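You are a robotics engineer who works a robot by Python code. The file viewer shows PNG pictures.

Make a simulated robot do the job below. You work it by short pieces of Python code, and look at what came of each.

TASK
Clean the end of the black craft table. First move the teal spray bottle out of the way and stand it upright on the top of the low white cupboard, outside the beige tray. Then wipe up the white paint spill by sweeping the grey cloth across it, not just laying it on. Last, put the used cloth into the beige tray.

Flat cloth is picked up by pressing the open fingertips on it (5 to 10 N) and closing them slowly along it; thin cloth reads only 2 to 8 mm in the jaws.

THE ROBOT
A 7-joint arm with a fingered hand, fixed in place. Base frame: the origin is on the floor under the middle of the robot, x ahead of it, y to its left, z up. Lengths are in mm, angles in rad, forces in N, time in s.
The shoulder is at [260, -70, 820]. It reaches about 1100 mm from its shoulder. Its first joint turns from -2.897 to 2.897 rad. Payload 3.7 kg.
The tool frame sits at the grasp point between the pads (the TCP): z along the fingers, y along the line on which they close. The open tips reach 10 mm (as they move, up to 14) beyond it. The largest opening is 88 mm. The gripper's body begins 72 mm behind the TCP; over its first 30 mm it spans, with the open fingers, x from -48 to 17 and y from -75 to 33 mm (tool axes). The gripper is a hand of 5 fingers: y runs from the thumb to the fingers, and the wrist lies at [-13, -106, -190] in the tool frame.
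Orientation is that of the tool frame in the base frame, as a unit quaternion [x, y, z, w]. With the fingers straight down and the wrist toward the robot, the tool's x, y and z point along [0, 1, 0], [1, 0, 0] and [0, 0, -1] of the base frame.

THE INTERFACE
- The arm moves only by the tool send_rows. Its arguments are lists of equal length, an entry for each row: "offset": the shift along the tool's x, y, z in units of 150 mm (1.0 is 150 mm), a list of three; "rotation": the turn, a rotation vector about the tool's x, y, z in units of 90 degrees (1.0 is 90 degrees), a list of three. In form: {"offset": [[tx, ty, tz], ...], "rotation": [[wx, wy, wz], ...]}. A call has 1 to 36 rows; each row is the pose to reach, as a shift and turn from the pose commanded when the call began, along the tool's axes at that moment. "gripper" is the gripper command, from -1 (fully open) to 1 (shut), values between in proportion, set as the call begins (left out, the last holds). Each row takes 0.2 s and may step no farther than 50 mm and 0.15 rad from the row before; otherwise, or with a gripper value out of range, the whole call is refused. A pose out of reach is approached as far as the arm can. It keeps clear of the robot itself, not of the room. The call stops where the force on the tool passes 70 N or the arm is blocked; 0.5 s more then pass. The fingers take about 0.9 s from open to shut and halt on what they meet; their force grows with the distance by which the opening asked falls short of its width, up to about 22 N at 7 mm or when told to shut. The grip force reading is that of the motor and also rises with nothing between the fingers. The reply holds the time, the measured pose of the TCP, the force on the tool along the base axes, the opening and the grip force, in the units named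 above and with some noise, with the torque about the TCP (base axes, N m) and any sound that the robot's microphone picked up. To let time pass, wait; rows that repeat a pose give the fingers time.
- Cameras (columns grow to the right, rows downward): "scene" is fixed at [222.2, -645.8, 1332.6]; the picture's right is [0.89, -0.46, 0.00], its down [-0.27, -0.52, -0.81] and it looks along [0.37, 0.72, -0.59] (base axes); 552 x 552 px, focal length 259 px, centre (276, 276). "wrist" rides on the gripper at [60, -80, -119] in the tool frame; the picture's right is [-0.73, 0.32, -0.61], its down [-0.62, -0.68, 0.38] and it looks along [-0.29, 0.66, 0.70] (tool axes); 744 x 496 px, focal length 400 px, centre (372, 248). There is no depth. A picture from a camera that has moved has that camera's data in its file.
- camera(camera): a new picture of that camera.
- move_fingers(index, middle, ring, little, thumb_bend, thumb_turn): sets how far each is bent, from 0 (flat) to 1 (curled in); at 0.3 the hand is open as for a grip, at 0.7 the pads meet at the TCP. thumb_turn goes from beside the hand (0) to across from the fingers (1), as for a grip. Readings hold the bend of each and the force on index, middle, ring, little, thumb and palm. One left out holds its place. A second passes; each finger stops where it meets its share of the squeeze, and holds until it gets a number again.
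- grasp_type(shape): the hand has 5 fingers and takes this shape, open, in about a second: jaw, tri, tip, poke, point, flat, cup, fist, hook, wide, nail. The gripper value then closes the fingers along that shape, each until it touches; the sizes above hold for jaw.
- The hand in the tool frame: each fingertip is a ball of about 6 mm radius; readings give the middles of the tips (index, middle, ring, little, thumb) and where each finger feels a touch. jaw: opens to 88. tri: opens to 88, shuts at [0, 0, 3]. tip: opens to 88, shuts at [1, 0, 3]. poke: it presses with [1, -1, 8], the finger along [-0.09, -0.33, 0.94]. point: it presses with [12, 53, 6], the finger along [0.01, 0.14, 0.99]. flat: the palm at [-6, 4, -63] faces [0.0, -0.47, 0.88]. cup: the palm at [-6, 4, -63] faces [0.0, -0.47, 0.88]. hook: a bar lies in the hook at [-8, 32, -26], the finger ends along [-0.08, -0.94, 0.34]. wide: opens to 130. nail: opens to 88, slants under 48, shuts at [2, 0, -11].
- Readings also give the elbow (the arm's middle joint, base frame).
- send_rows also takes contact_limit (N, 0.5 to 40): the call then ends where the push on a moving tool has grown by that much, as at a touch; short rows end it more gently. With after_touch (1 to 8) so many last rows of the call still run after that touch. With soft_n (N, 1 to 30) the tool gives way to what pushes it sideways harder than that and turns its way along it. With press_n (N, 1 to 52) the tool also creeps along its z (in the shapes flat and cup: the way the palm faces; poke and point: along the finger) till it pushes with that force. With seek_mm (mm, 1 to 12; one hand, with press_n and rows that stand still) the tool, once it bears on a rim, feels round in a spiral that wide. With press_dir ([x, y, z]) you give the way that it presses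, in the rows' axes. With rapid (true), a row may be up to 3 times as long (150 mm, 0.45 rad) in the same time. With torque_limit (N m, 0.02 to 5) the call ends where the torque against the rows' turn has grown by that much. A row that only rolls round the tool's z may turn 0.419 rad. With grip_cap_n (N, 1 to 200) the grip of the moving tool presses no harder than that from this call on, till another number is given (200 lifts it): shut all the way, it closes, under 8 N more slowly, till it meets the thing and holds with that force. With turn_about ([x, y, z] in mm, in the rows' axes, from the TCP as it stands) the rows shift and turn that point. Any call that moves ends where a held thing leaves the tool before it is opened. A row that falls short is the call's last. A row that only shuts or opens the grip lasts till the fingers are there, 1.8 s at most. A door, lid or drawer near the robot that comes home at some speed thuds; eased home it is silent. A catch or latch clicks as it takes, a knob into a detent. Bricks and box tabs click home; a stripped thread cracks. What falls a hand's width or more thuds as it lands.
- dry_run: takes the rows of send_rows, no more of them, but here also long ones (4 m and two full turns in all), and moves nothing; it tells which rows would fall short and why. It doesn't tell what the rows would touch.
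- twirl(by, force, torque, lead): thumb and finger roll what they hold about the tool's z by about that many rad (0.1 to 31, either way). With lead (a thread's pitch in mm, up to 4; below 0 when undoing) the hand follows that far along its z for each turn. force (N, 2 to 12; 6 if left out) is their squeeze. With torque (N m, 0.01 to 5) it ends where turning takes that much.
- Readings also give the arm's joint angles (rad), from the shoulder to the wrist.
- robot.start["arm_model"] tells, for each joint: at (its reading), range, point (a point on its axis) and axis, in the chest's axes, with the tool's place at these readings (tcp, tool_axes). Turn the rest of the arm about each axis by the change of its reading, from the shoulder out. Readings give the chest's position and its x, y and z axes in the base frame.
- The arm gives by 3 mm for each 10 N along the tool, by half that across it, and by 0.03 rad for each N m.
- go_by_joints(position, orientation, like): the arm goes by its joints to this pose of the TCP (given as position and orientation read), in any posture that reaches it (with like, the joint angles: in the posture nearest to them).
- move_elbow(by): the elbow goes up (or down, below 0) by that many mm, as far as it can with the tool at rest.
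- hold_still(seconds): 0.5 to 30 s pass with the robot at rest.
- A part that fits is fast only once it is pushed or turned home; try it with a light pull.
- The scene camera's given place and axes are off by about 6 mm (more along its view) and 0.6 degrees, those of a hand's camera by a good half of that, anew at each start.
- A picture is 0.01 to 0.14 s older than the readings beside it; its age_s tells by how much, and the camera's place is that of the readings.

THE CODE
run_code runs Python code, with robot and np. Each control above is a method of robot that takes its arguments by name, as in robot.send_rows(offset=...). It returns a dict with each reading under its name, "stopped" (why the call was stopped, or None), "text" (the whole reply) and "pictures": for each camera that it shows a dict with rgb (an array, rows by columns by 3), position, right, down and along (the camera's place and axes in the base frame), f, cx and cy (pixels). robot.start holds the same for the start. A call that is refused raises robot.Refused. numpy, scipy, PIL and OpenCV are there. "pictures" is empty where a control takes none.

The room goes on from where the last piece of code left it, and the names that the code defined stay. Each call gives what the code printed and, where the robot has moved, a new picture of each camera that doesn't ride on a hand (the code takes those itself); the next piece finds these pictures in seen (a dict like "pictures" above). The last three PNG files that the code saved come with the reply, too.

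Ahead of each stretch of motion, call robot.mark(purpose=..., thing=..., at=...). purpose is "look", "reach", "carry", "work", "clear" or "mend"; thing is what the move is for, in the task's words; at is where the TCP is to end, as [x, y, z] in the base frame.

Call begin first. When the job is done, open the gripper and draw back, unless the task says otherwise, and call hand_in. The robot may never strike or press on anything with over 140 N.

Request:
begin()

```text
The code runs in /workdir/runs/start0.
time: 0.0
position: [413.8, 191.3, 1066.0]
orientation: [0.707, 0.707, -0.001, 0.0]
force: [0.0, 0.1, 0.0]
wrist_torque: [0.02, -0.02, 0.01]
width: 87.8
grip_force: 0.1
shape: jaw
bend: [0.3, 0.3, 0.3, 0.3, 0.3, 0.97]
finger forces: [0.0, 0.1, 0.0, 0.1, 0.1, 0.1]
fingertips: [[5.7, 49.1, 1.9], [-9.1, 50.3, 3.0], [-22.6, 50.2, 0.3], [-36.1, 48.6, -15.5], [-0.1, -50.1, 1.9]]
joint angles: [-0.091, -0.712, 0.625, 2.122, -0.005, 1.107, 0.696]
elbow: [-19.0, -70.8, 1197.8]
chest position: [260.3, 0.3, 819.4]
chest axes: [[1.0, 0.0004, -0.0005], [-0.0004, 1.0, 0.0], [0.0005, 0.0, 1.0]]
at 0 s; pictures: scene
```

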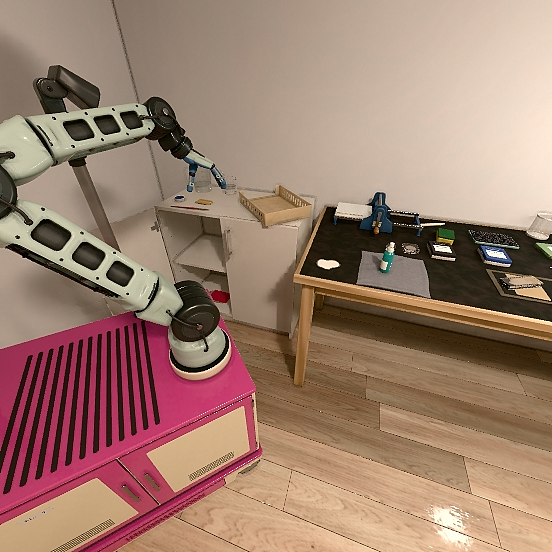

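```python
import numpy as np, cv2
from PIL import Image
print(robot.start.keys())
print(robot.start['arm_model'])
s=robot.camera(camera="scene"); w=robot.camera(camera="wrist")
print(w['text'])
S=s['pictures']['scene']; W0=w['pictures']['wrist']
for k,v in W0.items():
    if k!='rgb': print(k,v)
for k,v in S.items():
    if k!='rgb': print(k,v)
Image.fromarray(W0['rgb']).save('w0.png')
def crop(P,box,k,name):
    im=Image.fromarray(P['rgb']).crop(box); im=im.resize((im.width*k,im.height*k),Image.BICUBIC); im.save(name)
crop(S,(280,180,460,320),6,'s_table.png')
crop(S,(150,140,330,280),6,'s_cup.png')
```

```text
dict_keys(['stopped', 'text', 'time', 'position', 'orientation', 'force', 'wrist_torque', 'width', 'grip_force', 'shape', 'bend', 'finger forces', 'fingertips', 'joint angles', 'elbow', 'chest position', 'chest axes', 'pictures', 'arm_model'])
{'at': [-0.09058, -0.7114, 0.6243, 2.12162, -0.00524, 1.10636, 0.69708], 'range': [[-2.86234, 2.86234], [-1.46608, 2.05949], [-2.56563, 2.56563], [0.03491, 2.56563], [-2.86234, 2.86234], [-2.00713, 2.00713], [-3.00197, 3.00197]], 'point': [[-0.3, -70.0, -159.5], [-0.4, -70.0, 0.5], [-91.4, -78.2, 106.4], [-280.4, -70.8, 375.8], [-183.3, 17.1, 421.7], [46.4, 178.6, 437.3], [88.6, 178.6, 381.4]], 'axis': [[0.0005, 0.0, -1.0], [-0.0905, 0.9959, -0.0001], [-0.6505, -0.059, 0.7572], [-0.5142, 0.7679, -0.3819], [0.8167, 0.5744, 0.0553], [-0.5128, 0.7664, -0.3867], [0.6023, 0.0002, -0.7983]], 'slides': [False, False, False, False, False, False, False], 'tcp': [152.5, 191.2, 247.5], 'tool_axes': [[-0.0004, 1.0, -0.0001], [1.0, 0.0004, 0.0006], [0.0006, -0.0001, -1.0]]}
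taken
position [ 334.8  250.2 1186.2]
right [ 0.3236 -0.7257  0.6072]
down [-0.6811 -0.6241 -0.383 ]
along [ 0.6568 -0.2896 -0.6962]
f 400.5
cx 372.0
cy 248.0
age_s 0.032
position [ 222.2 -645.8 1332.6]
right [ 0.8889 -0.4581  0.    ]
down [-0.2696 -0.5231 -0.8085]
along [ 0.3704  0.7187 -0.5885]
f 258.7
cx 276.0
cy 276.0
age_s 0.024
at 0 s; pictures: w0.png, s_table.png, s_cup.png
```

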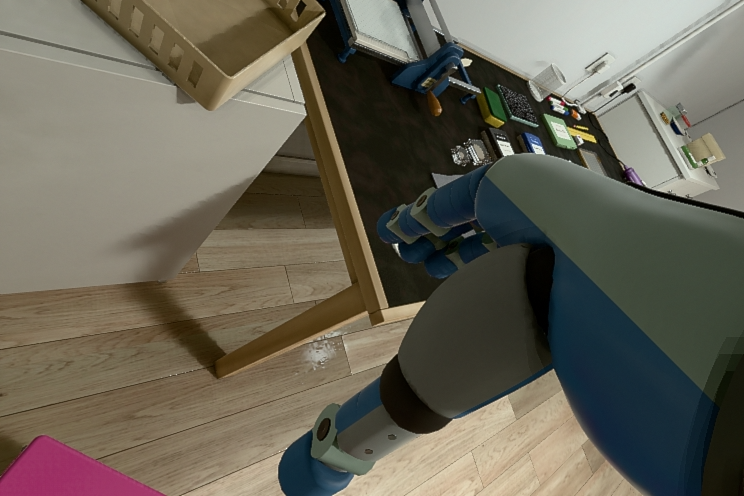

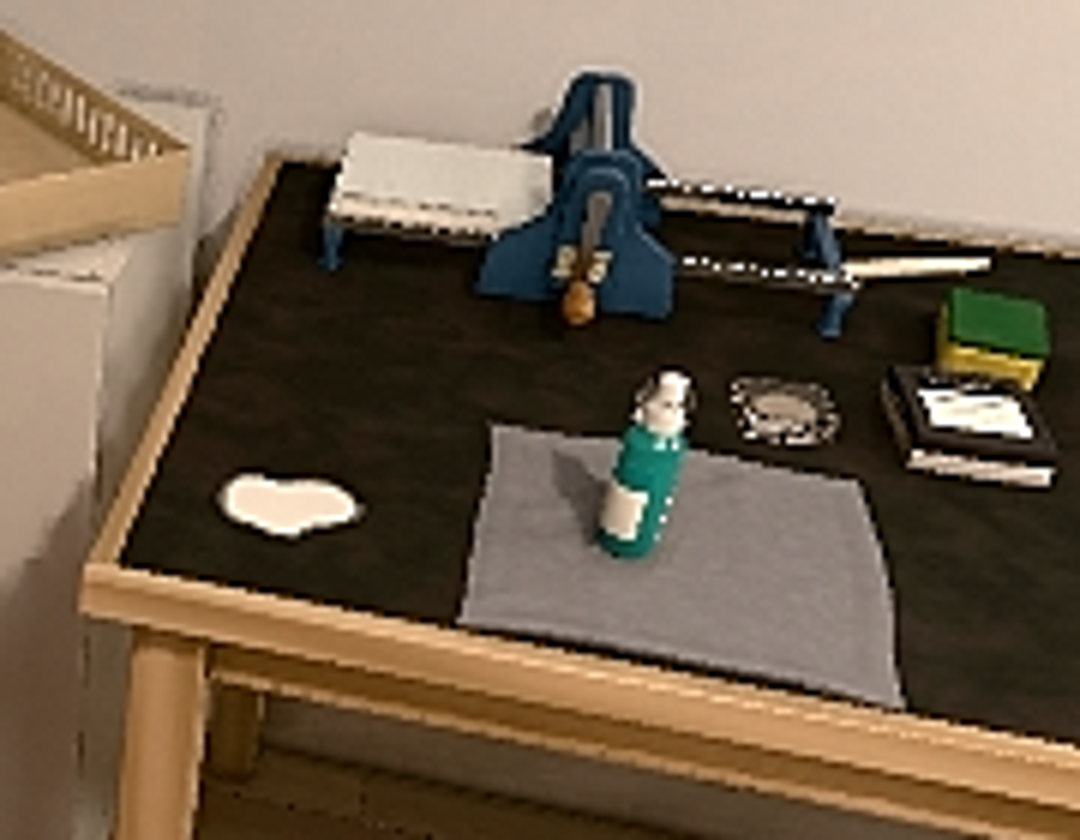

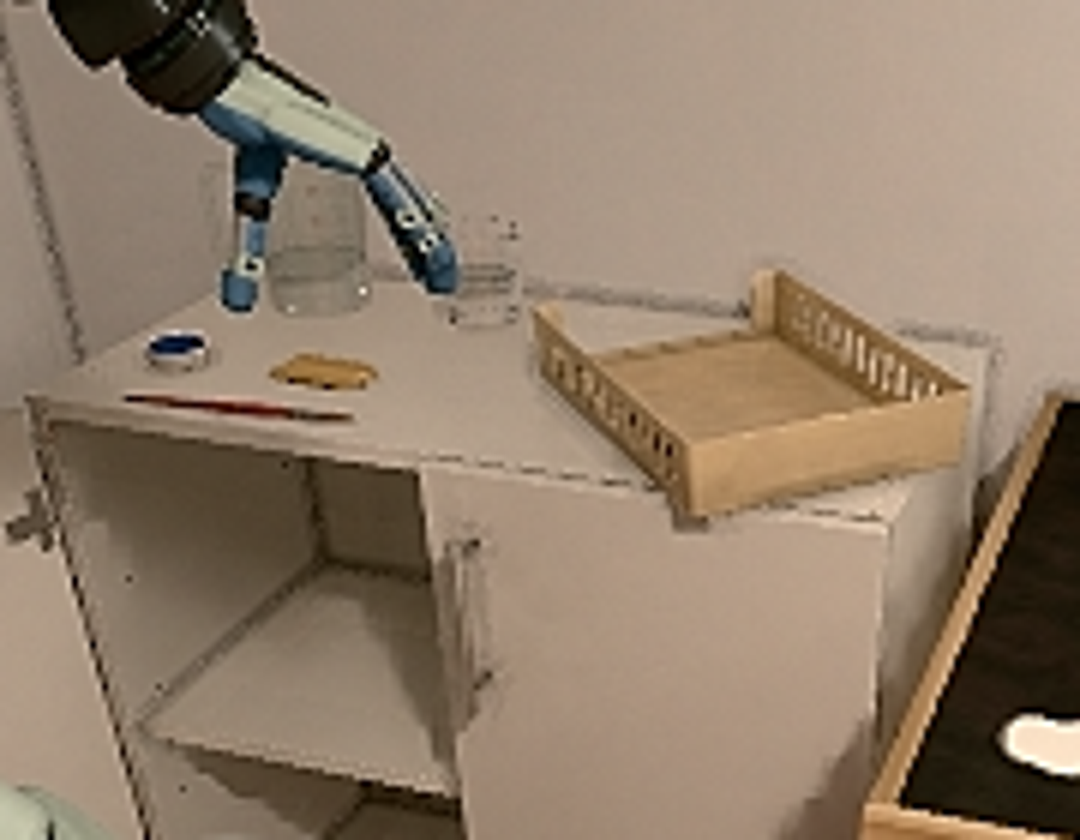

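```python
from scipy.spatial.transform import Rotation as Rot
def ray(P,u,v):
    d=np.array(P['along'])+np.array(P['right'])*(u-P['cx'])/P['f']+np.array(P['down'])*(v-P['cy'])/P['f']
    return np.array(P['position'],float), d/np.linalg.norm(d)
def onz(P,u,v,z):
    o,d=ray(P,u,v); return o+d*(z-o[2])/d[2]
def tri(*obs):
    A=np.zeros((3,3));b=np.zeros(3);rs=[ray(*o) for o in obs]
    for o,d in rs:
        M=np.eye(3)-np.outer(d,d);A+=M;b+=M@o
    p=np.linalg.solve(A,b)
    return p.round(1),[round(float(np.linalg.norm(np.cross(p-o,d))),1) for o,d in rs]
def proj(P,p):
    q=np.array(p,float)-np.array(P['position']); z=q@np.array(P['along'])
    return np.array([P['cx']+P['f']*(q@np.array(P['right']))/z,P['cy']+P['f']*(q@np.array(P['down']))/z])
# average several scene pictures
imgs=[robot.camera(camera="scene")['pictures']['scene']['rgb'].astype(float) for i in range(6)]
S=dict(S); S['rgb']=np.mean(imgs,0).round().astype(np.uint8)
crop(W0,(120,0,420,160),4,'a.png')
crop(W0,(330,0,630,340),3,'b.png')
crop(S,(350,230,440,305),12,'c.png')
T=lambda x,y:(280+x/6,180+y/6)
C=lambda x,y:(150+x/6,140+y/6)
print('table corner top',tri((S,*T(85,568)),(W0,369,313)))
print('table inner corner',tri((S,*T(120,565)),(W0,388,307)))
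print('tray near top corner',tri((S,*C(692,443)),(W0,230,78)))
print('tray near bottom corner',tri((S,*C(695,515)),(W0,212,110)))
print('tray right top corner',tri((S,*C(968,388)),(W0,325,12)))
print('cupboard corner',tri((S,*C(888,520)),(W0,305,104)))
print('crank',tri((S,*T(578,312)),(W0,436,110)))
print('cloth corner',tri((S,*T(491,425)),(W0,432,174)))
print('leg foot',tri((S,299,385),(W0,217,372)))
```

```text
table corner top (array([646. ,  31.7, 756.1]), [3.7, 3.7])
table inner corner (array([663. ,  13.8, 767. ]), [0.4, 0.4])
tray near top corner (array([679.1, 346.3, 878.3]), [1.7, 1.7])
tray near bottom corner (array([681.5, 348. , 820.2]), [0.7, 0.7])
tray right top corner (array([921.3, 344.1, 877.9]), [2.8, 2.8])
cupboard corner (array([813.6, 282. , 814.8]), [1.1, 1.1])
crank (array([1114.1,   93.1,  802.1]), [1.7, 1.7])
cloth corner (array([979.5,  31. , 772.9]), [1.1, 1.1])
leg foot (array([706. ,  18.3, -16.5]), [3.6, 3.6])
at 0 s; pictures: a.png, b.png, c.png
```

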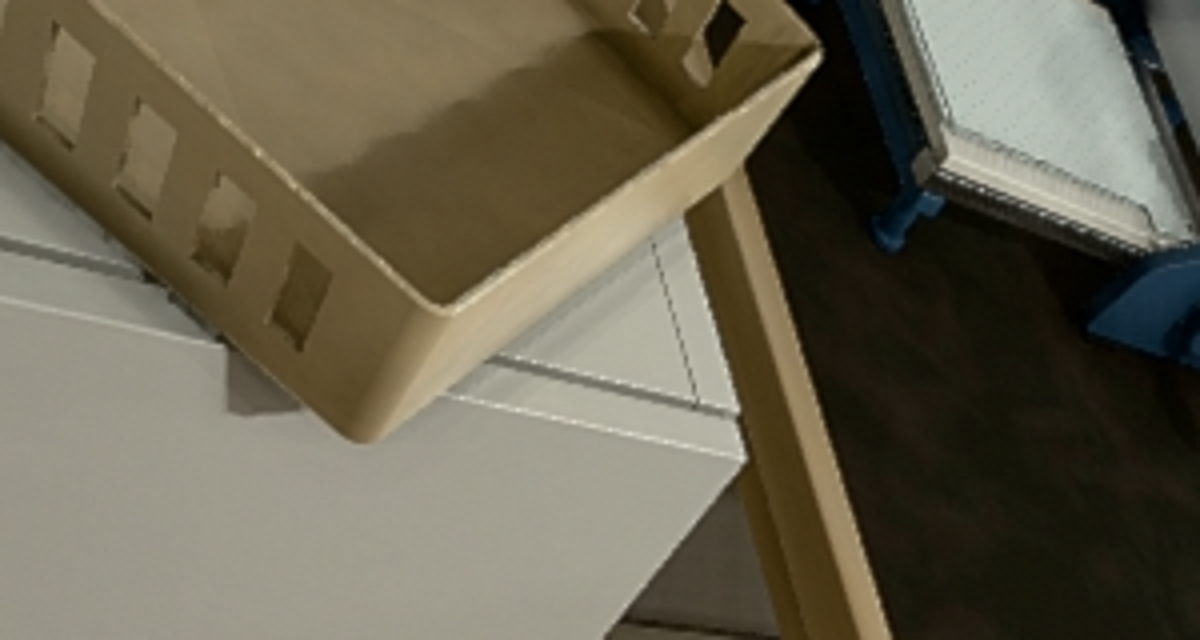

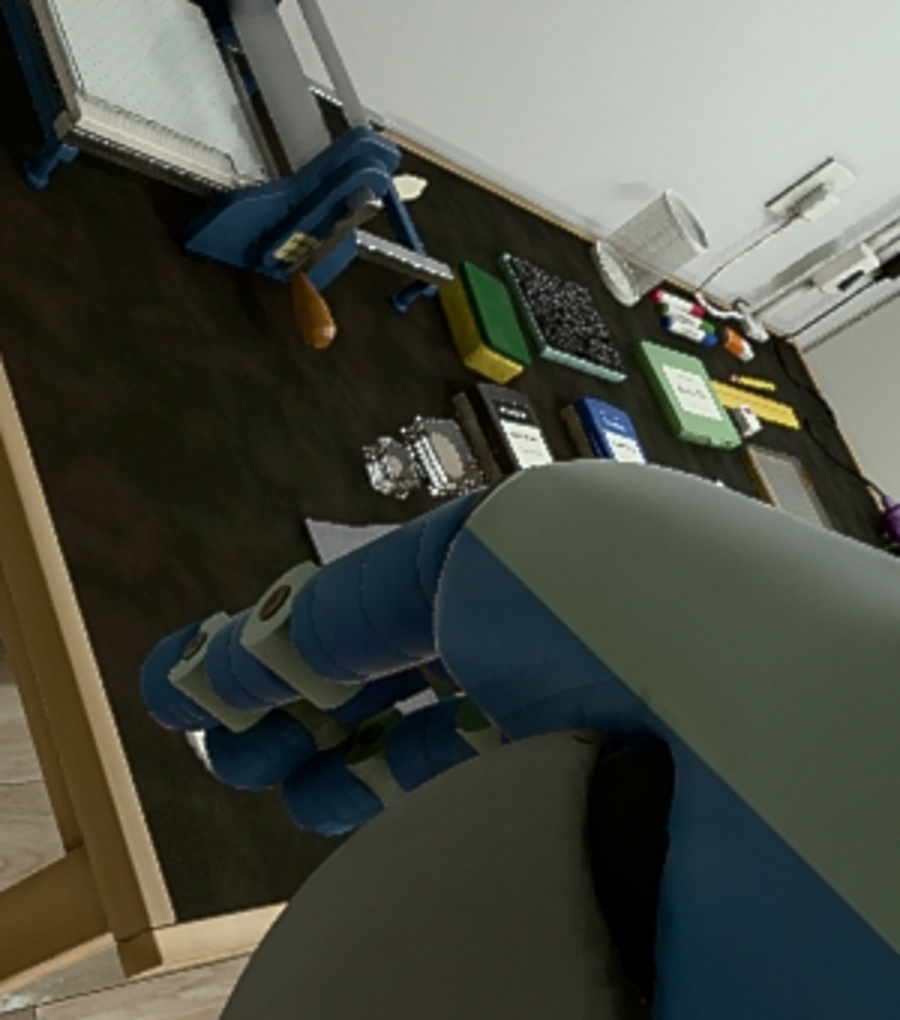

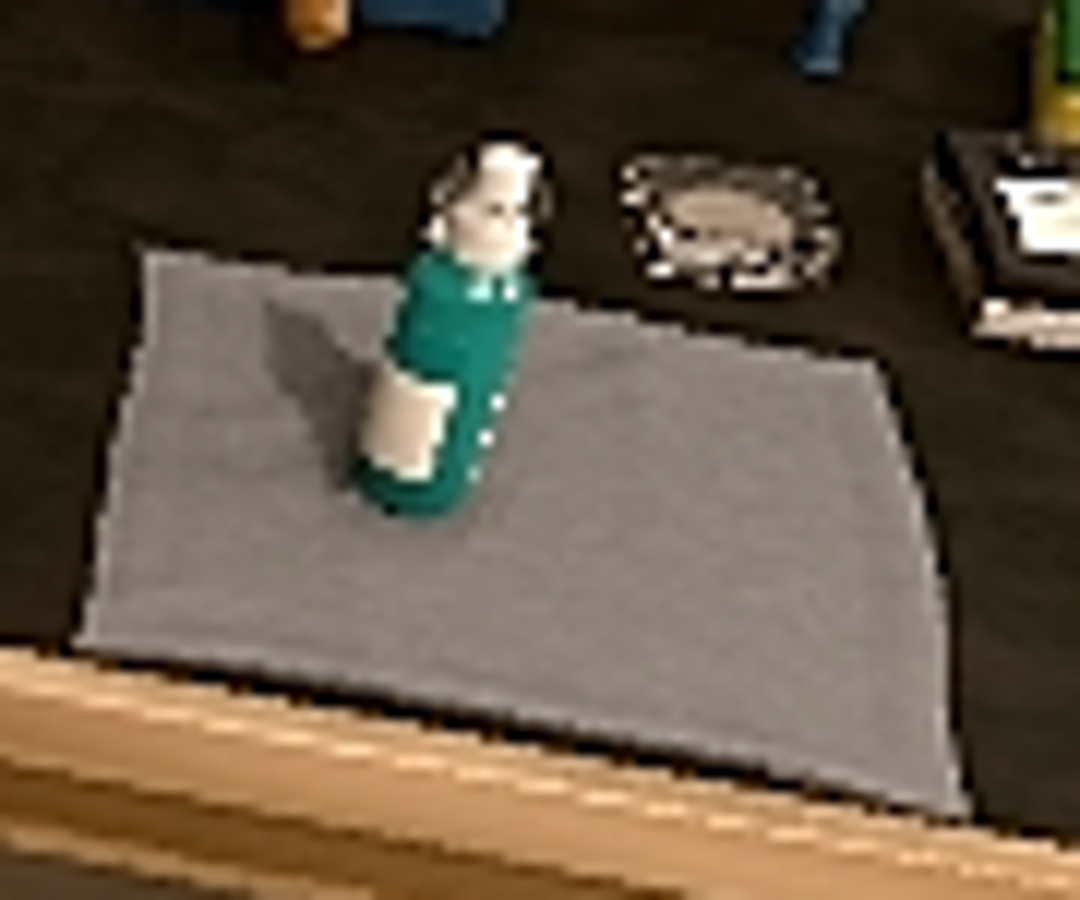

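```python
def topdown(P,z,x0,x1,y0,y1,k,name=None):
    xs=np.arange(x0,x1,1/k); ys=np.arange(y1,y0,-1/k)
    X,Y=np.meshgrid(xs,ys); Q=np.stack([X,Y,np.full_like(X,z)],-1)-np.array(P['position'])
    d=Q@np.array(P['along']); u=P['cx']+P['f']*(Q@np.array(P['right']))/d; v=P['cy']+P['f']*(Q@np.array(P['down']))/d
    u[d<=0]=-10
    im=cv2.remap(P['rgb'],(u-.5).astype(np.float32),(v-.5).astype(np.float32),cv2.INTER_CUBIC)
    for x in range(int(np.ceil(x0/100)*100),x1,100):
        c=int((x-x0)*k); cv2.line(im,(c,0),(c,im.shape[0]),(255,255,0),1); cv2.putText(im,str(x),(c+2,14),0,.5,(255,0,0),1)
    for y in range(int(np.ceil(y0/100)*100),y1,100):
        r=int((y1-y)*k); cv2.line(im,(0,r),(im.shape[1],r),(255,255,0),1); cv2.putText(im,str(y),(2,r-2),0,.5,(255,0,0),1)
    if name: Image.fromarray(im).save(name)
    return im
topdown(S,765,550,1250,-400,300,1.4,'a.png')
topdown(S,818,200,1200,200,1200,1,'b.png')
B=lambda x,y:(350+x/12,230+y/12)
print('bottle base',onz(S,*B(415,485),765))
for p in [(145,255),(878,365),(968,815),(78,640)]: print('cloth',onz(S,*B(*p),765))
print('spill',[onz(S,*T(*p),765).round() for p in [(290,503),(222,495),(362,510),(290,535),(250,475),(320,480)]])
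b=onz(S,*B(415,485),765)
for h in range(0,150,10): print(h,(proj(S,b+[0,0,h])-[350,230])*12)
print(np.linalg.norm(b-S['position']), (b-S['position'])@S['along'])
```

```text
bottle base [ 966.98582867 -111.33646022  765.        ]
cloth [990.59708085  38.57426191 765.        ]
cloth [1160.46575644 -130.97249926  765.        ]
cloth [ 981.59652088 -299.79145161  765.        ]
cloth [ 815.73703709 -124.70413166  765.        ]
spill [array([803.,  25., 765.]), array([768.,  54., 765.]), array([840.,  -4., 765.]), array([780.,  -5., 765.]), array([799.,  66., 765.]), array([838.,  39., 765.])]
0 [414.95443944 484.95526496]
10 [422.71439652 459.15552437]
20 [430.56733877 433.04663348]
30 [438.51494757 406.62300212]
40 [446.55894509 379.87890453]
50 [454.70109556 352.80847521]
60 [462.94320647 325.40570464]
70 [471.28713003 297.66443482]
80 [479.73476444 269.57835471]
90 [488.28805541 241.14099535]
100 [496.94899762 212.34572497]
110 [505.71963628 183.18574382]
120 [514.60206874 153.65407879]
130 [523.59844615 123.74357787]
140 [532.71097522  93.44690436]
1078.2054377268294 994.0202169793538
at 0 s; pictures: a.png, b.png
```

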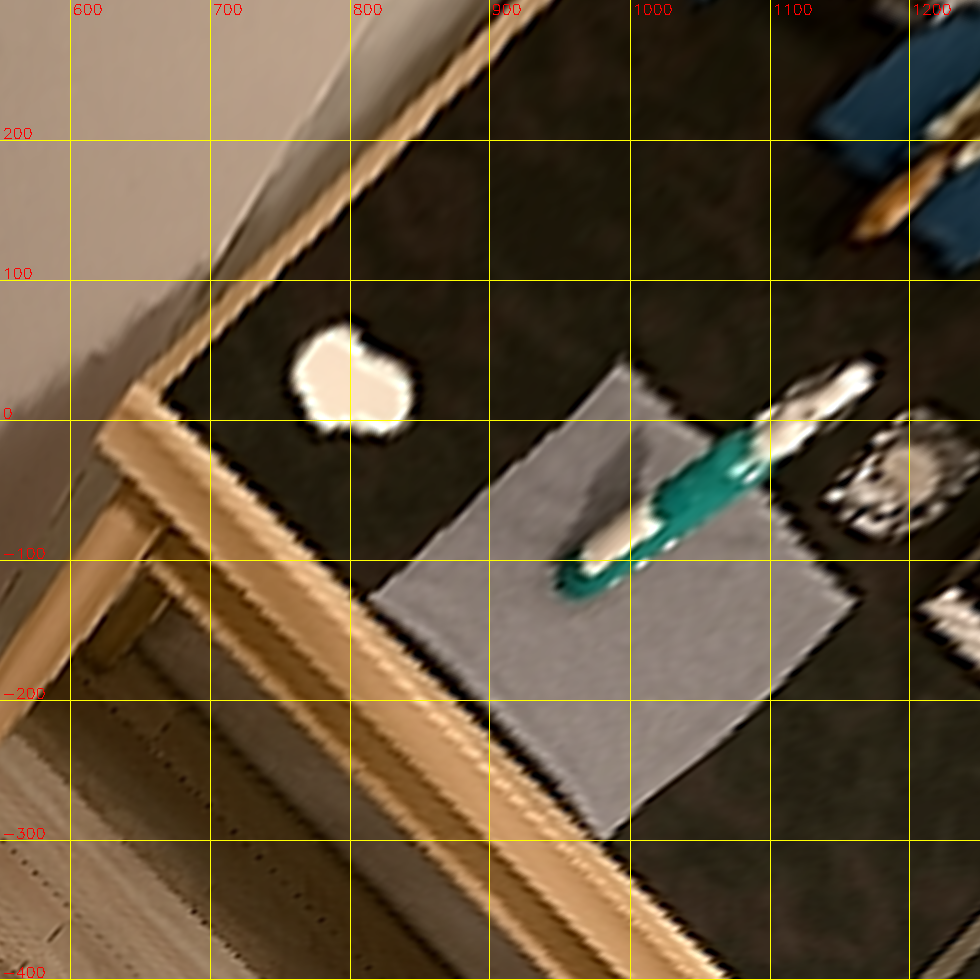

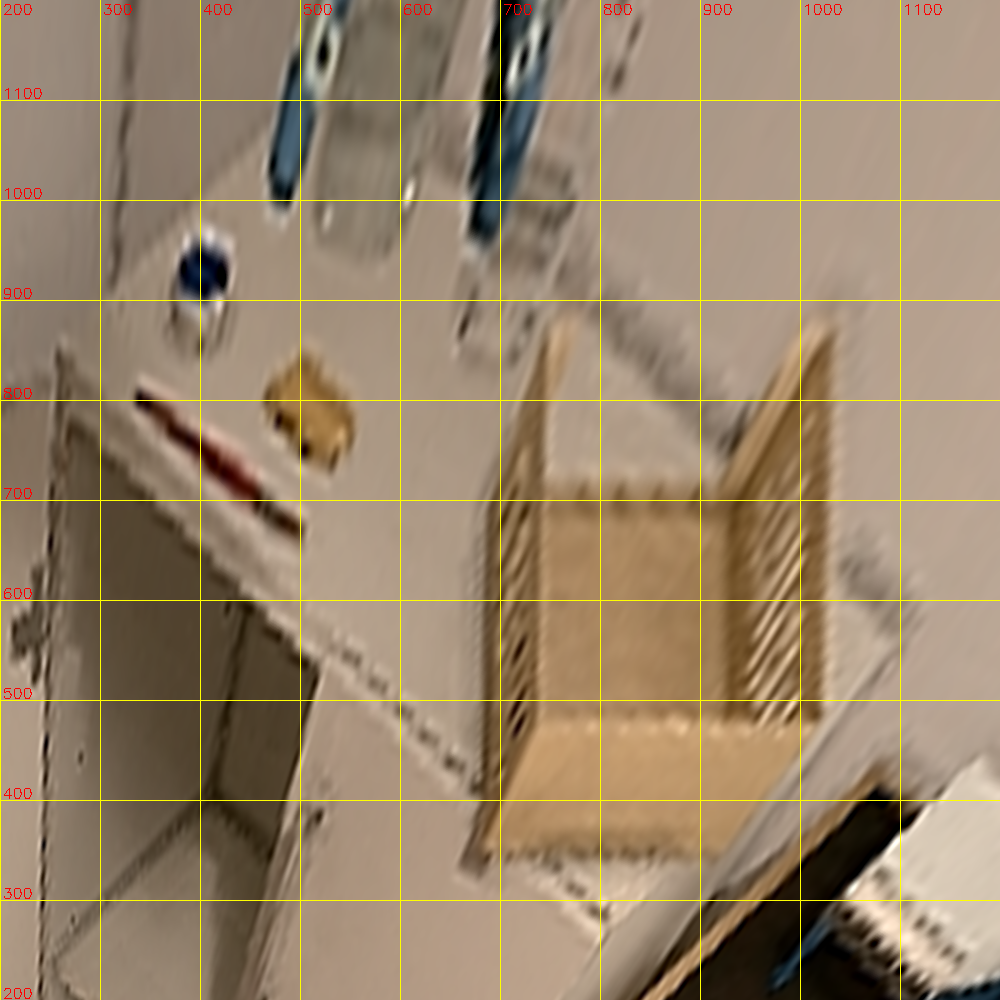

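```python
from scipy.interpolate import CubicSpline
from scipy.spatial.transform import Slerp
R0=Rot.from_matrix(np.array([[0,1,0],[1,0,0],[0,0,-1]]).T)
def Ryaw(deg): return Rot.from_euler('z',deg,degrees=True)*R0
cmd={'p':np.array(robot.start['position'],float),'R':Rot.from_quat(robot.start['orientation'])}
def rows_for(ps,Rs):
    Ri=cmd['R'].inv()
    off=[(Ri.apply(np.array(p)-cmd['p'])/150).tolist() for p in ps]
    rot=[((Ri*R).as_rotvec()/(np.pi/2)).tolist() for R in Rs]
    return off,rot
def path(wps,Rend=None,step=42,rstep=0.12,n=None,rfrac=(0,1)):
    P=np.array([cmd['p']]+[np.array(w,float) for w in wps])
    Rend=Rend if Rend is not None else cmd['R']
    d=np.r_[0,np.cumsum(np.linalg.norm(np.diff(P,axis=0),axis=1))]
    if len(P)>2:
        from scipy.interpolate import PchipInterpolator
        f=PchipInterpolator(d,P)
    else: f=lambda s:P[0]+np.outer(np.atleast_1d(s)/d[-1],P[1]-P[0])
    ss=np.linspace(0,d[-1],400); Q=f(ss); L=np.r_[0,np.cumsum(np.linalg.norm(np.diff(Q,axis=0),axis=1))]
    ang=(cmd['R'].inv()*Rend).magnitude()
    def prof(n):
        t=(np.arange(n)+.5)/n; v=np.minimum(1,np.minimum(t,1-t)/0.22+0.12); return np.cumsum(v)/v.sum()
    if n is None:
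        n=2
        while True:
            m=np.diff(np.r_[0,prof(n)]).max()
            if m*L[-1]<=step and m*ang/(rfrac[1]-rfrac[0])<=rstep: break
            n+=1
    u=prof(n); ps=np.array([np.interp(u*L[-1],L,Q[:,i]) for i in range(3)]).T
    sl=Slerp([0,1],Rot.concatenate([cmd['R'],Rend]))
    Rs=[sl(float(np.clip((x-rfrac[0])/(rfrac[1]-rfrac[0]),0,1))) for x in u]
    return ps,Rs
def show(r):
    print({k:r.get(k) for k in ['stopped','time','position','orientation','force','wrist_torque','width','grip_force','finger forces','joint angles','elbow']})
def send(ps,Rs,sync=False,**kw):
    off,rot=rows_for(ps,Rs); r=robot.send_rows(offset=off,rotation=rot,**kw)
    if r['stopped'] or sync:
        cmd['p']=np.array(r['position'],float); cmd['R']=Rs[-1] if not r['stopped'] else Rot.from_quat(r['orientation'])
    else: cmd['p']=np.array(ps[-1],float); cmd['R']=Rs[-1]
    show(r); return r
def dry(ps,Rs):
    off,rot=rows_for(ps,Rs); print(robot.dry_run(offset=off,rotation=rot)['text'])
def wpic(name=None):
    P=robot.camera(camera='wrist')['pictures']['wrist']
    if name: Image.fromarray(P['rgb']).save(name)
    return P
dry([[965,-111,960],[965,-111,838],[965,-111,1000],[780,300,1020],[595,620,1000],[595,620,890]],[Ryaw(0),Ryaw(0),Ryaw(0),Ryaw(35),Ryaw(65),Ryaw(65)])
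robot.mark(purpose='reach',thing='teal spray bottle',at=[965,-111,838])
r=robot.grasp_type(shape='tri'); print(r['fingertips'])
ps,Rs=path([[800,-25,1030],[955,-109,950]],Ryaw(0)); print(len(ps))
r=send(ps,Rs)
W1=wpic('w1.png')
```

```text
every row is in reach
fingertips at the last pose, as now bent (base frame): [[610.0, 667.0, 890.0], [623.0, 662.0, 889.0], [636.0, 656.0, 892.0], [647.0, 648.0, 908.0], [573.0, 575.0, 891.0]]
[[7.0, 48.9, 2.8], [-7.3, 49.8, 3.3], [-20.6, -6.8, -42.4], [-30.5, -7.8, -46.2], [-0.1, -50.1, 1.9]]
19
{'stopped': None, 'time': 5.8, 'position': [954.5, -109.6, 952.6], 'orientation': [0.707, 0.707, -0.001, -0.001], 'force': [-0.6, -0.1, 0.4], 'wrist_torque': [0.0, -0.02, 0.01], 'width': 86.6, 'grip_force': 0.0, 'finger forces': [0.0, 0.0, 0.0, 0.0, 0.0, 0.0], 'joint angles': [0.129, 0.323, 0.051, 1.607, 0.066, 0.571, -0.131], 'elbow': [447.2, -91.4, 1249.0]}
at 6 s; pictures: scene, w1.png
```

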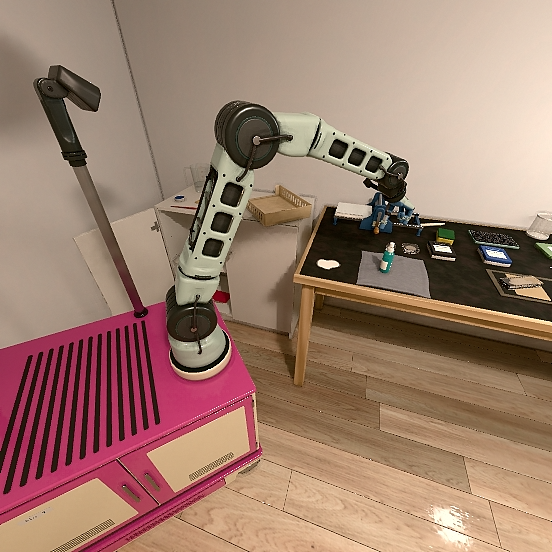

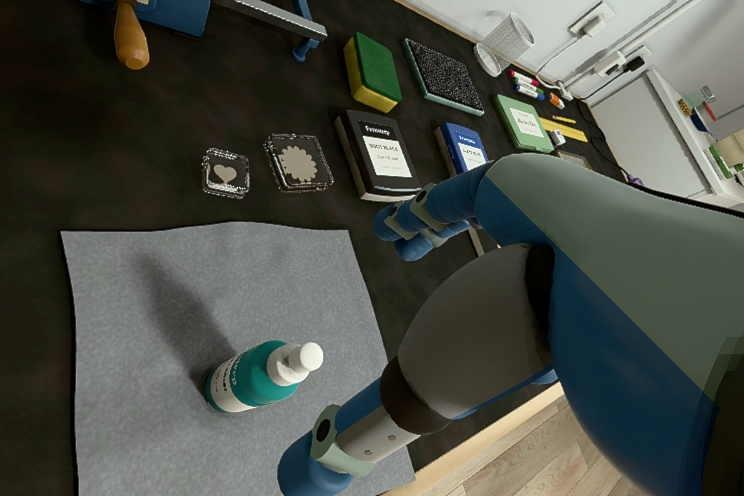

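```python
crop(W1,(190,320,340,430),7,'a.png')
print('pump top',tri((S,*B(512,155)),(W1,311.5,355.5)))
print('cloth c1',tri((S,*B(145,255)),(W1,61,231),(W0,432,174)), tri((W1,61,231),(W0,432,174)))
print('cloth c2',tri((S,*B(878,365)),(W1,348,230)))
print('cloth c3',tri((S,*B(968,815)),(W1,415,480)))
print('crank',tri((W1,133,55),(W0,436,110)))
print(W1['position'],W1['along'])
```

```text
pump top (array([ 958.6, -119.8,  892.2]), [3.1, 3.1])
cloth c1 (array([986.2,  29.4, 769.3]), [4.0, 4.3, 1.8]) (array([991.1,  27.5, 764.7]), [0.8, 0.8])
cloth c2 (array([1147.6, -140.2,  776.1]), [3.1, 3.1])
cloth c3 (array([ 976.9, -304.5,  772.3]), [3.5, 3.5])
crank (array([1128.4,   89.8,  792.9]), [0.2, 0.2])
[ 876.   -52.  1071.7] [ 0.6562 -0.2896 -0.6968]
at 6 s; pictures: a.png
```

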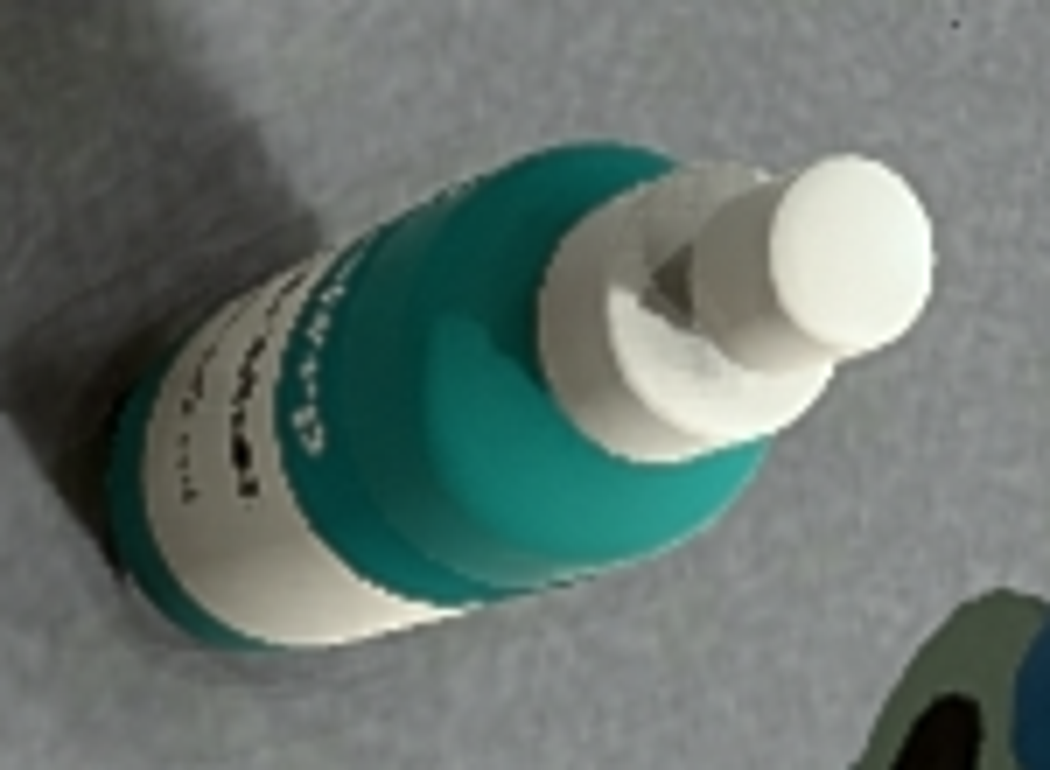

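```python
from scipy.optimize import least_squares
A=lambda x,y:(190+x/7,320+y/7)
def circ(P,c,r,z):
    t=np.linspace(0,2*np.pi,240); return np.array([proj(P,[c[0]+r*np.cos(a),c[1]+r*np.sin(a),z]) for a in t])
def dist(P,c,r,z,pts):
    Q=circ(P,c,r,z); return [np.min(np.linalg.norm(Q-np.array(A(*p)),axis=1)) for p in pts]
base=[(107,470),(115,420),(120,555),(170,615),(230,648)]
top=[(770,245),(850,155),(935,262),(855,355),(795,320),(905,185)]
sh=[(425,390),(450,470),(520,540),(440,300)]
coltop=[(607,305),(640,385),(720,435),(800,420)]
colbot=[(538,310),(560,390),(640,458),(560,240)]
lab=[(275,385),(300,490),(370,570),(440,605),(300,310)]
for zt in (760,766,772):
    def res(x):
        c=x[:2]
        return np.r_[dist(W1,c,x[2],zt+3,base),dist(W1,c,x[3],x[4],top),dist(W1,c,x[5],x[6],coltop),dist(W1,c,x[5],x[7],colbot),dist(W1,c,x[2],x[8],lab)]
    f=least_squares(res,[960,-118,19,7,888,11,870,856,815],diff_step=1e-4); print(zt,f.x.round(1),np.sqrt(np.mean(f.fun**2)))
    if zt==766: X=f.x
im=np.array(Image.open('a.png'))
for r_,z in [(X[2],769),(X[3],X[4]),(X[5],X[6]),(X[5],X[7]),(X[2],X[8]),(X[2],830),(X[2],840)]:
    cv2.polylines(im,[((circ(W1,X[:2],r_,z)-[190,320])*7).astype(np.int32)],True,(255,0,0),1)
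Image.fromarray(im).save('a.png')
for tip in r['fingertips']: print(proj(W1,np.array(r['position'])+Rot.from_quat(r['orientation']).apply(tip)))
```

```text
760 [ 966.1 -125.7   17.9    7.2  882.6   11.2  864.4  851.9  811.9] 0.5041316489337468
766 [ 964.3 -124.2   17.5    7.1  886.4   11.   868.6  856.3  817.1] 0.5075667808482354
772 [ 962.6 -122.9   17.2    7.   889.9   10.7  872.4  860.3  821.9] 0.5012725750172325
[380.66372317 229.27659071]
[402.47134806 247.85762655]
[491.56598111 337.75647462]
[530.0859523  355.63249508]
[297.49754953 458.62765264]
at 6 s; pictures: a.png
```

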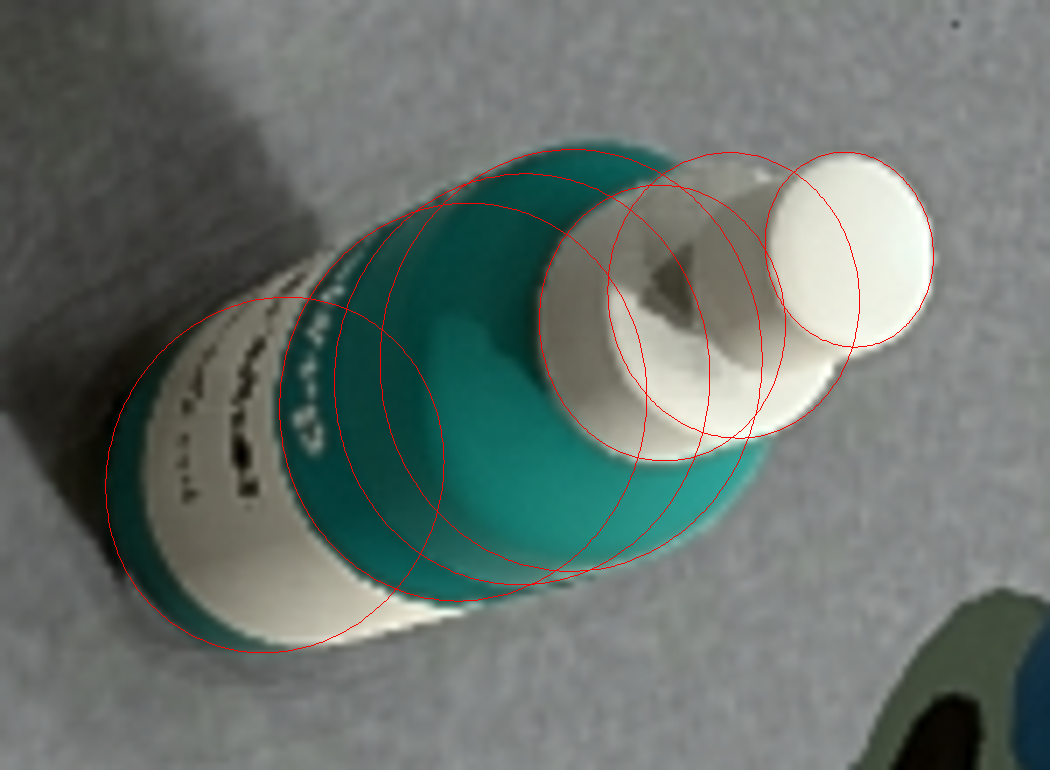

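```python
ps,Rs=path([[962,-122,905],[963,-123,872]],step=22); print(len(ps))
r=send(ps,Rs)
W2=wpic('w2.png')
im=W2['rgb'].copy()
for r_,z in [(X[2],769),(X[3],X[4]),(X[5],X[6]),(X[5],X[7]),(X[2],X[8]),(X[2],840)]:
    cv2.polylines(im,[(circ(W2,X[:2],r_,z)).astype(np.int32)],True,(255,0,0),1)
Image.fromarray(im).crop((150,150,550,496)).resize((1200,1038),Image.BICUBIC).save('a.png')
```

```text
5
{'stopped': None, 'time': 7.3, 'position': [962.4, -120.8, 874.3], 'orientation': [0.707, 0.707, -0.001, -0.001], 'force': [-0.1, 0.5, -0.1], 'wrist_torque': [-0.03, -0.04, -0.01], 'width': 86.6, 'grip_force': 0.0, 'finger forces': [0.0, 0.0, 0.0, 0.1, 0.0, 0.0], 'joint angles': [0.159, 0.396, 0.068, 1.695, 0.093, 0.41, -0.178], 'elbow': [475.4, -102.0, 1232.0]}
at 7 s; pictures: scene, w2.png, a.png
```

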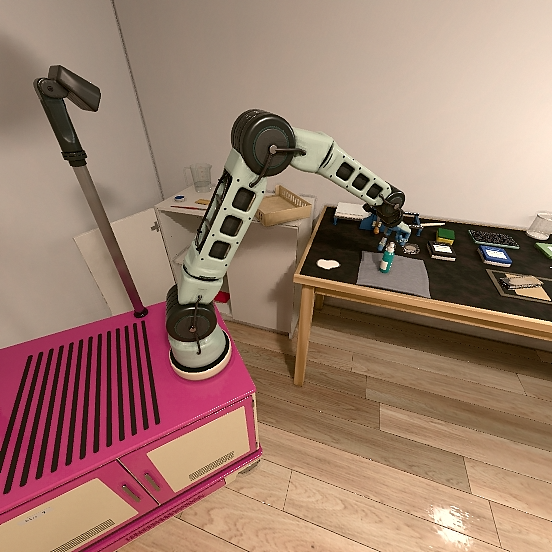

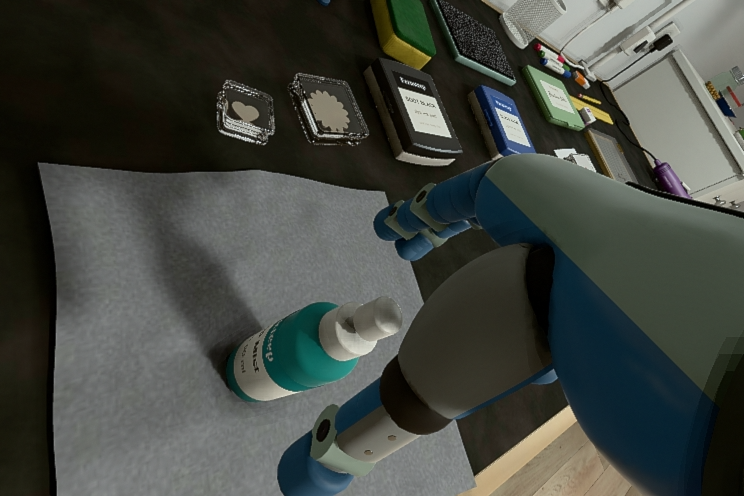

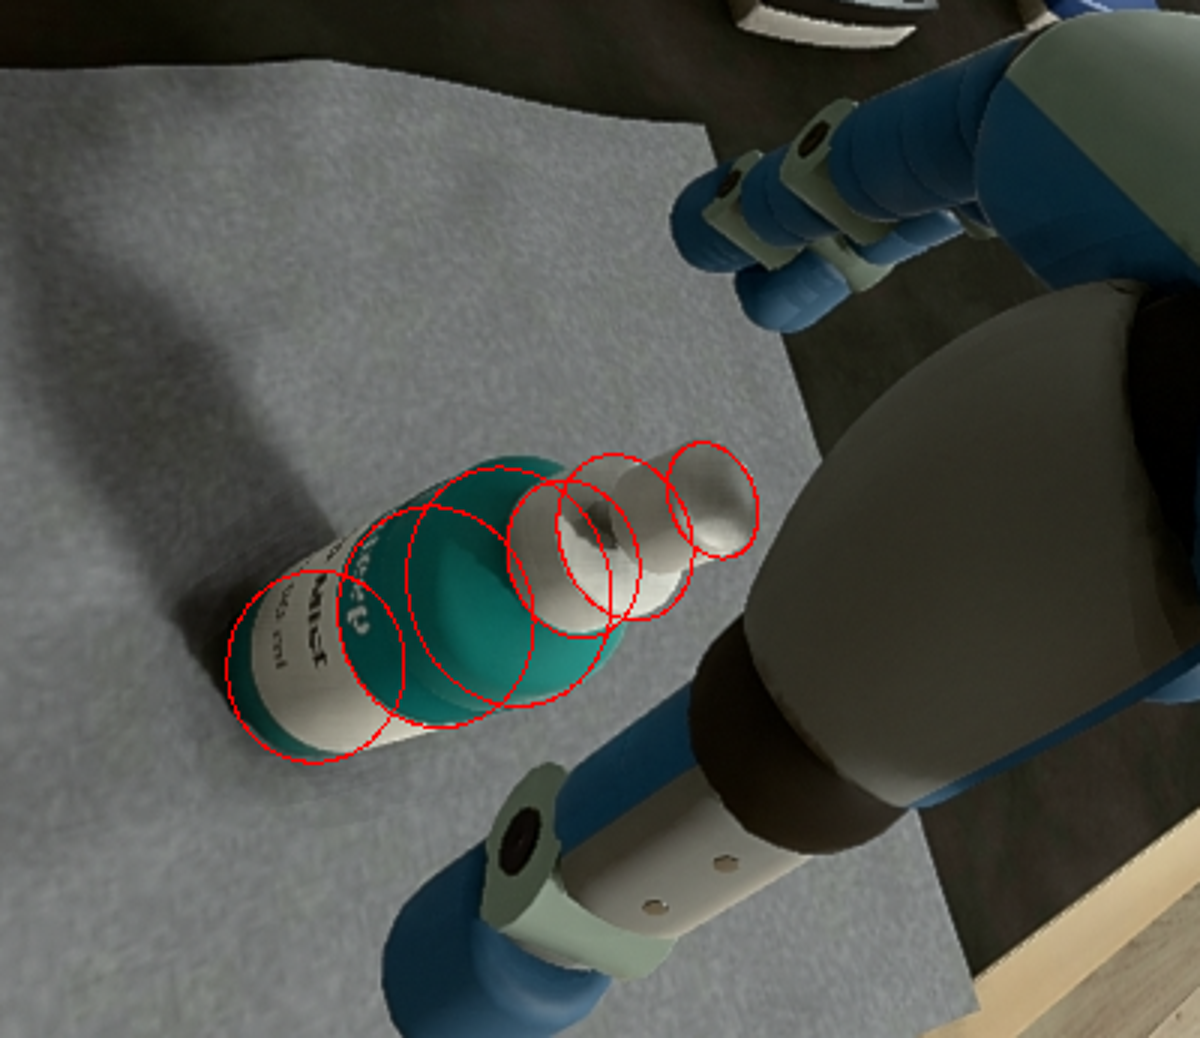

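```python
ps,Rs=path([[963.5,-124,834]],step=10); print(len(ps))
r=send(ps,Rs,contact_limit=4)
W3=wpic('w3.png')
if not r['stopped']:
    r=send([cmd['p']],[cmd['R']],gripper=1,grip_cap_n=14)
    print(r['text'])
    W4=wpic('w4.png')
```

```text
5
{'stopped': None, 'time': 9.3, 'position': [962.5, -123.7, 835.7], 'orientation': [0.706, 0.708, -0.001, -0.001], 'force': [-0.3, 0.4, -0.2], 'wrist_torque': [0.0, -0.01, -0.02], 'width': 86.6, 'grip_force': 0.1, 'finger forces': [0.0, 0.1, 0.1, 0.0, 0.0, 0.0], 'joint angles': [0.169, 0.435, 0.08, 1.737, 0.099, 0.33, -0.194], 'elbow': [494.3, -106.6, 1222.2]}
{'stopped': None, 'time': 11.8, 'position': [962.5, -123.8, 835.9], 'orientation': [0.707, 0.707, -0.001, -0.001], 'force': [0.1, 0.1, 0.1], 'wrist_torque': [0.0, 0.02, -0.03], 'width': 30.1, 'grip_force': 10.2, 'finger forces': [4.2, 2.6, 0.0, 0.0, 6.4, 0.0], 'joint angles': [0.169, 0.435, 0.08, 1.737, 0.099, 0.33, -0.192], 'elbow': [492.4, -104.2, 1226.9]}
time: 11.8
position: [962.5, -123.8, 835.9]
orientation: [0.707, 0.707, -0.001, -0.001]
force: [0.1, 0.1, 0.1]
mean force: [0.1, 0.16, 0.0]
wrist_torque: [0.0, 0.02, -0.03]
width: 30.1
grip_force: 10.2
shape: tri
bend: [0.59, 0.58, 0.96, 0.97, 0.54, 1.0]
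finger forces: [4.2, 2.6, 0.0, 0.0, 6.4, 0.0]
fingertips: [[6.8, 17.9, 3.6], [-8.9, 19.5, 2.7], [-20.6, -5.8, -46.7], [-30.6, -7.4, -53.2], [0.3, -24.1, 2.4]]
touch: [[5.6, 14.8, 2.8], [-6.1, 14.8, 2.3], -, -, [0.1, -19.4, 1.8]]
joint angles: [0.169, 0.435, 0.08, 1.737, 0.099, 0.33, -0.192]
elbow: [492.4, -104.2, 1226.9]
joints allow a turn about the tool's z of: [2.967, -2.793]
chest position: [259.9, 0.0, 819.5]
chest axes: [[1.0, 0.0, -0.0013], [0.0, 1.0, 0.0004], [0.0013, -0.0004, 1.0]]
at 12 s; pictures: scene, w3.png, w4.png
```

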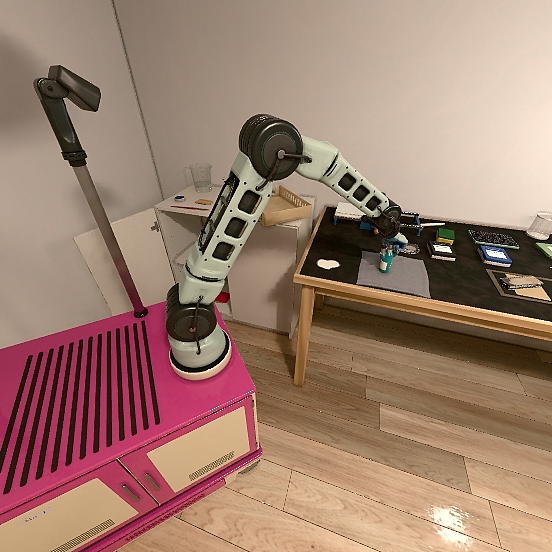

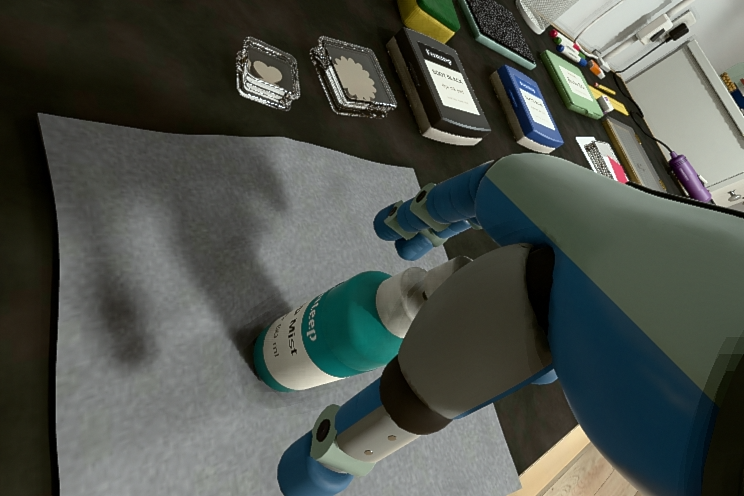

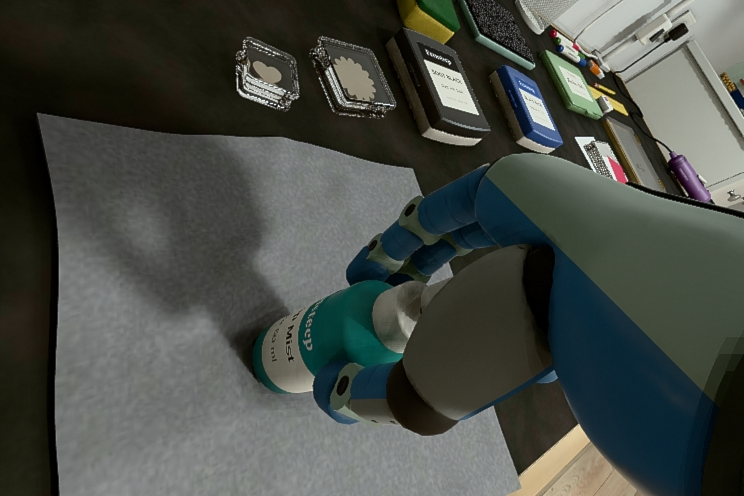

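```python
robot.mark(purpose='carry',thing='teal spray bottle',at=[595,615,888])
ps,Rs=path([[960,-121,885],[900,-20,975],[740,270,1010],[615,540,985],[595,612,945]],Ryaw(65),step=42,rfrac=(0.08,0.95)); print(len(ps))
r=send(ps,Rs); print(r['text'])
W5=wpic('w5.png')
topdown(W5,818,400,1000,400,1000,1.6,'a.png')
```

```text
27
{'stopped': 'stopped in row 11: the held thing left the tool; the commanded pose is now the measured one', 'time': 14.3, 'position': [868.4, 33.3, 989.0], 'orientation': [0.603, 0.798, -0.002, 0.0], 'force': [0.0, 0.2, -0.7], 'wrist_torque': [-0.02, 0.02, -0.03], 'width': 7.5, 'grip_force': 0.1, 'finger forces': [0.0, 0.0, 0.0, 0.1, 0.0, 0.1], 'joint angles': [0.04, 0.145, 0.187, 1.761, 0.096, 0.597, -0.204], 'elbow': [367.3, -67.1, 1273.6]}
time: 14.3
position: [868.4, 33.3, 989.0]
orientation: [0.603, 0.798, -0.002, 0.0]
force: [0.0, 0.2, -0.7]
wrist_torque: [-0.02, 0.02, -0.03]
width: 7.5
grip_force: 0.1
shape: tri
bend: [0.67, 0.66, 0.95, 0.96, 0.66, 1.0]
finger forces: [0.0, 0.0, 0.0, 0.1, 0.0, 0.1]
fingertips: [[7.7, 9.2, 4.5], [-7.6, 9.8, 2.3], [-20.6, -5.8, -46.7], [-30.3, -7.3, -52.2], [0.6, -11.0, 2.3]]
joint angles: [0.04, 0.145, 0.187, 1.761, 0.096, 0.597, -0.204]
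elbow: [367.3, -67.1, 1273.6]
joints allow a turn about the tool's z of: [2.618, -2.443]
chest position: [259.8, 0.3, 819.6]
chest axes: [[1.0, 0.0002, -0.0011], [-0.0002, 1.0, 0.0002], [0.0011, -0.0002, 1.0]]
heard: thud
stopped in row 11: the held thing left the tool; the commanded pose is now the measured one
at 14 s; pictures: scene, w5.png, a.png
```

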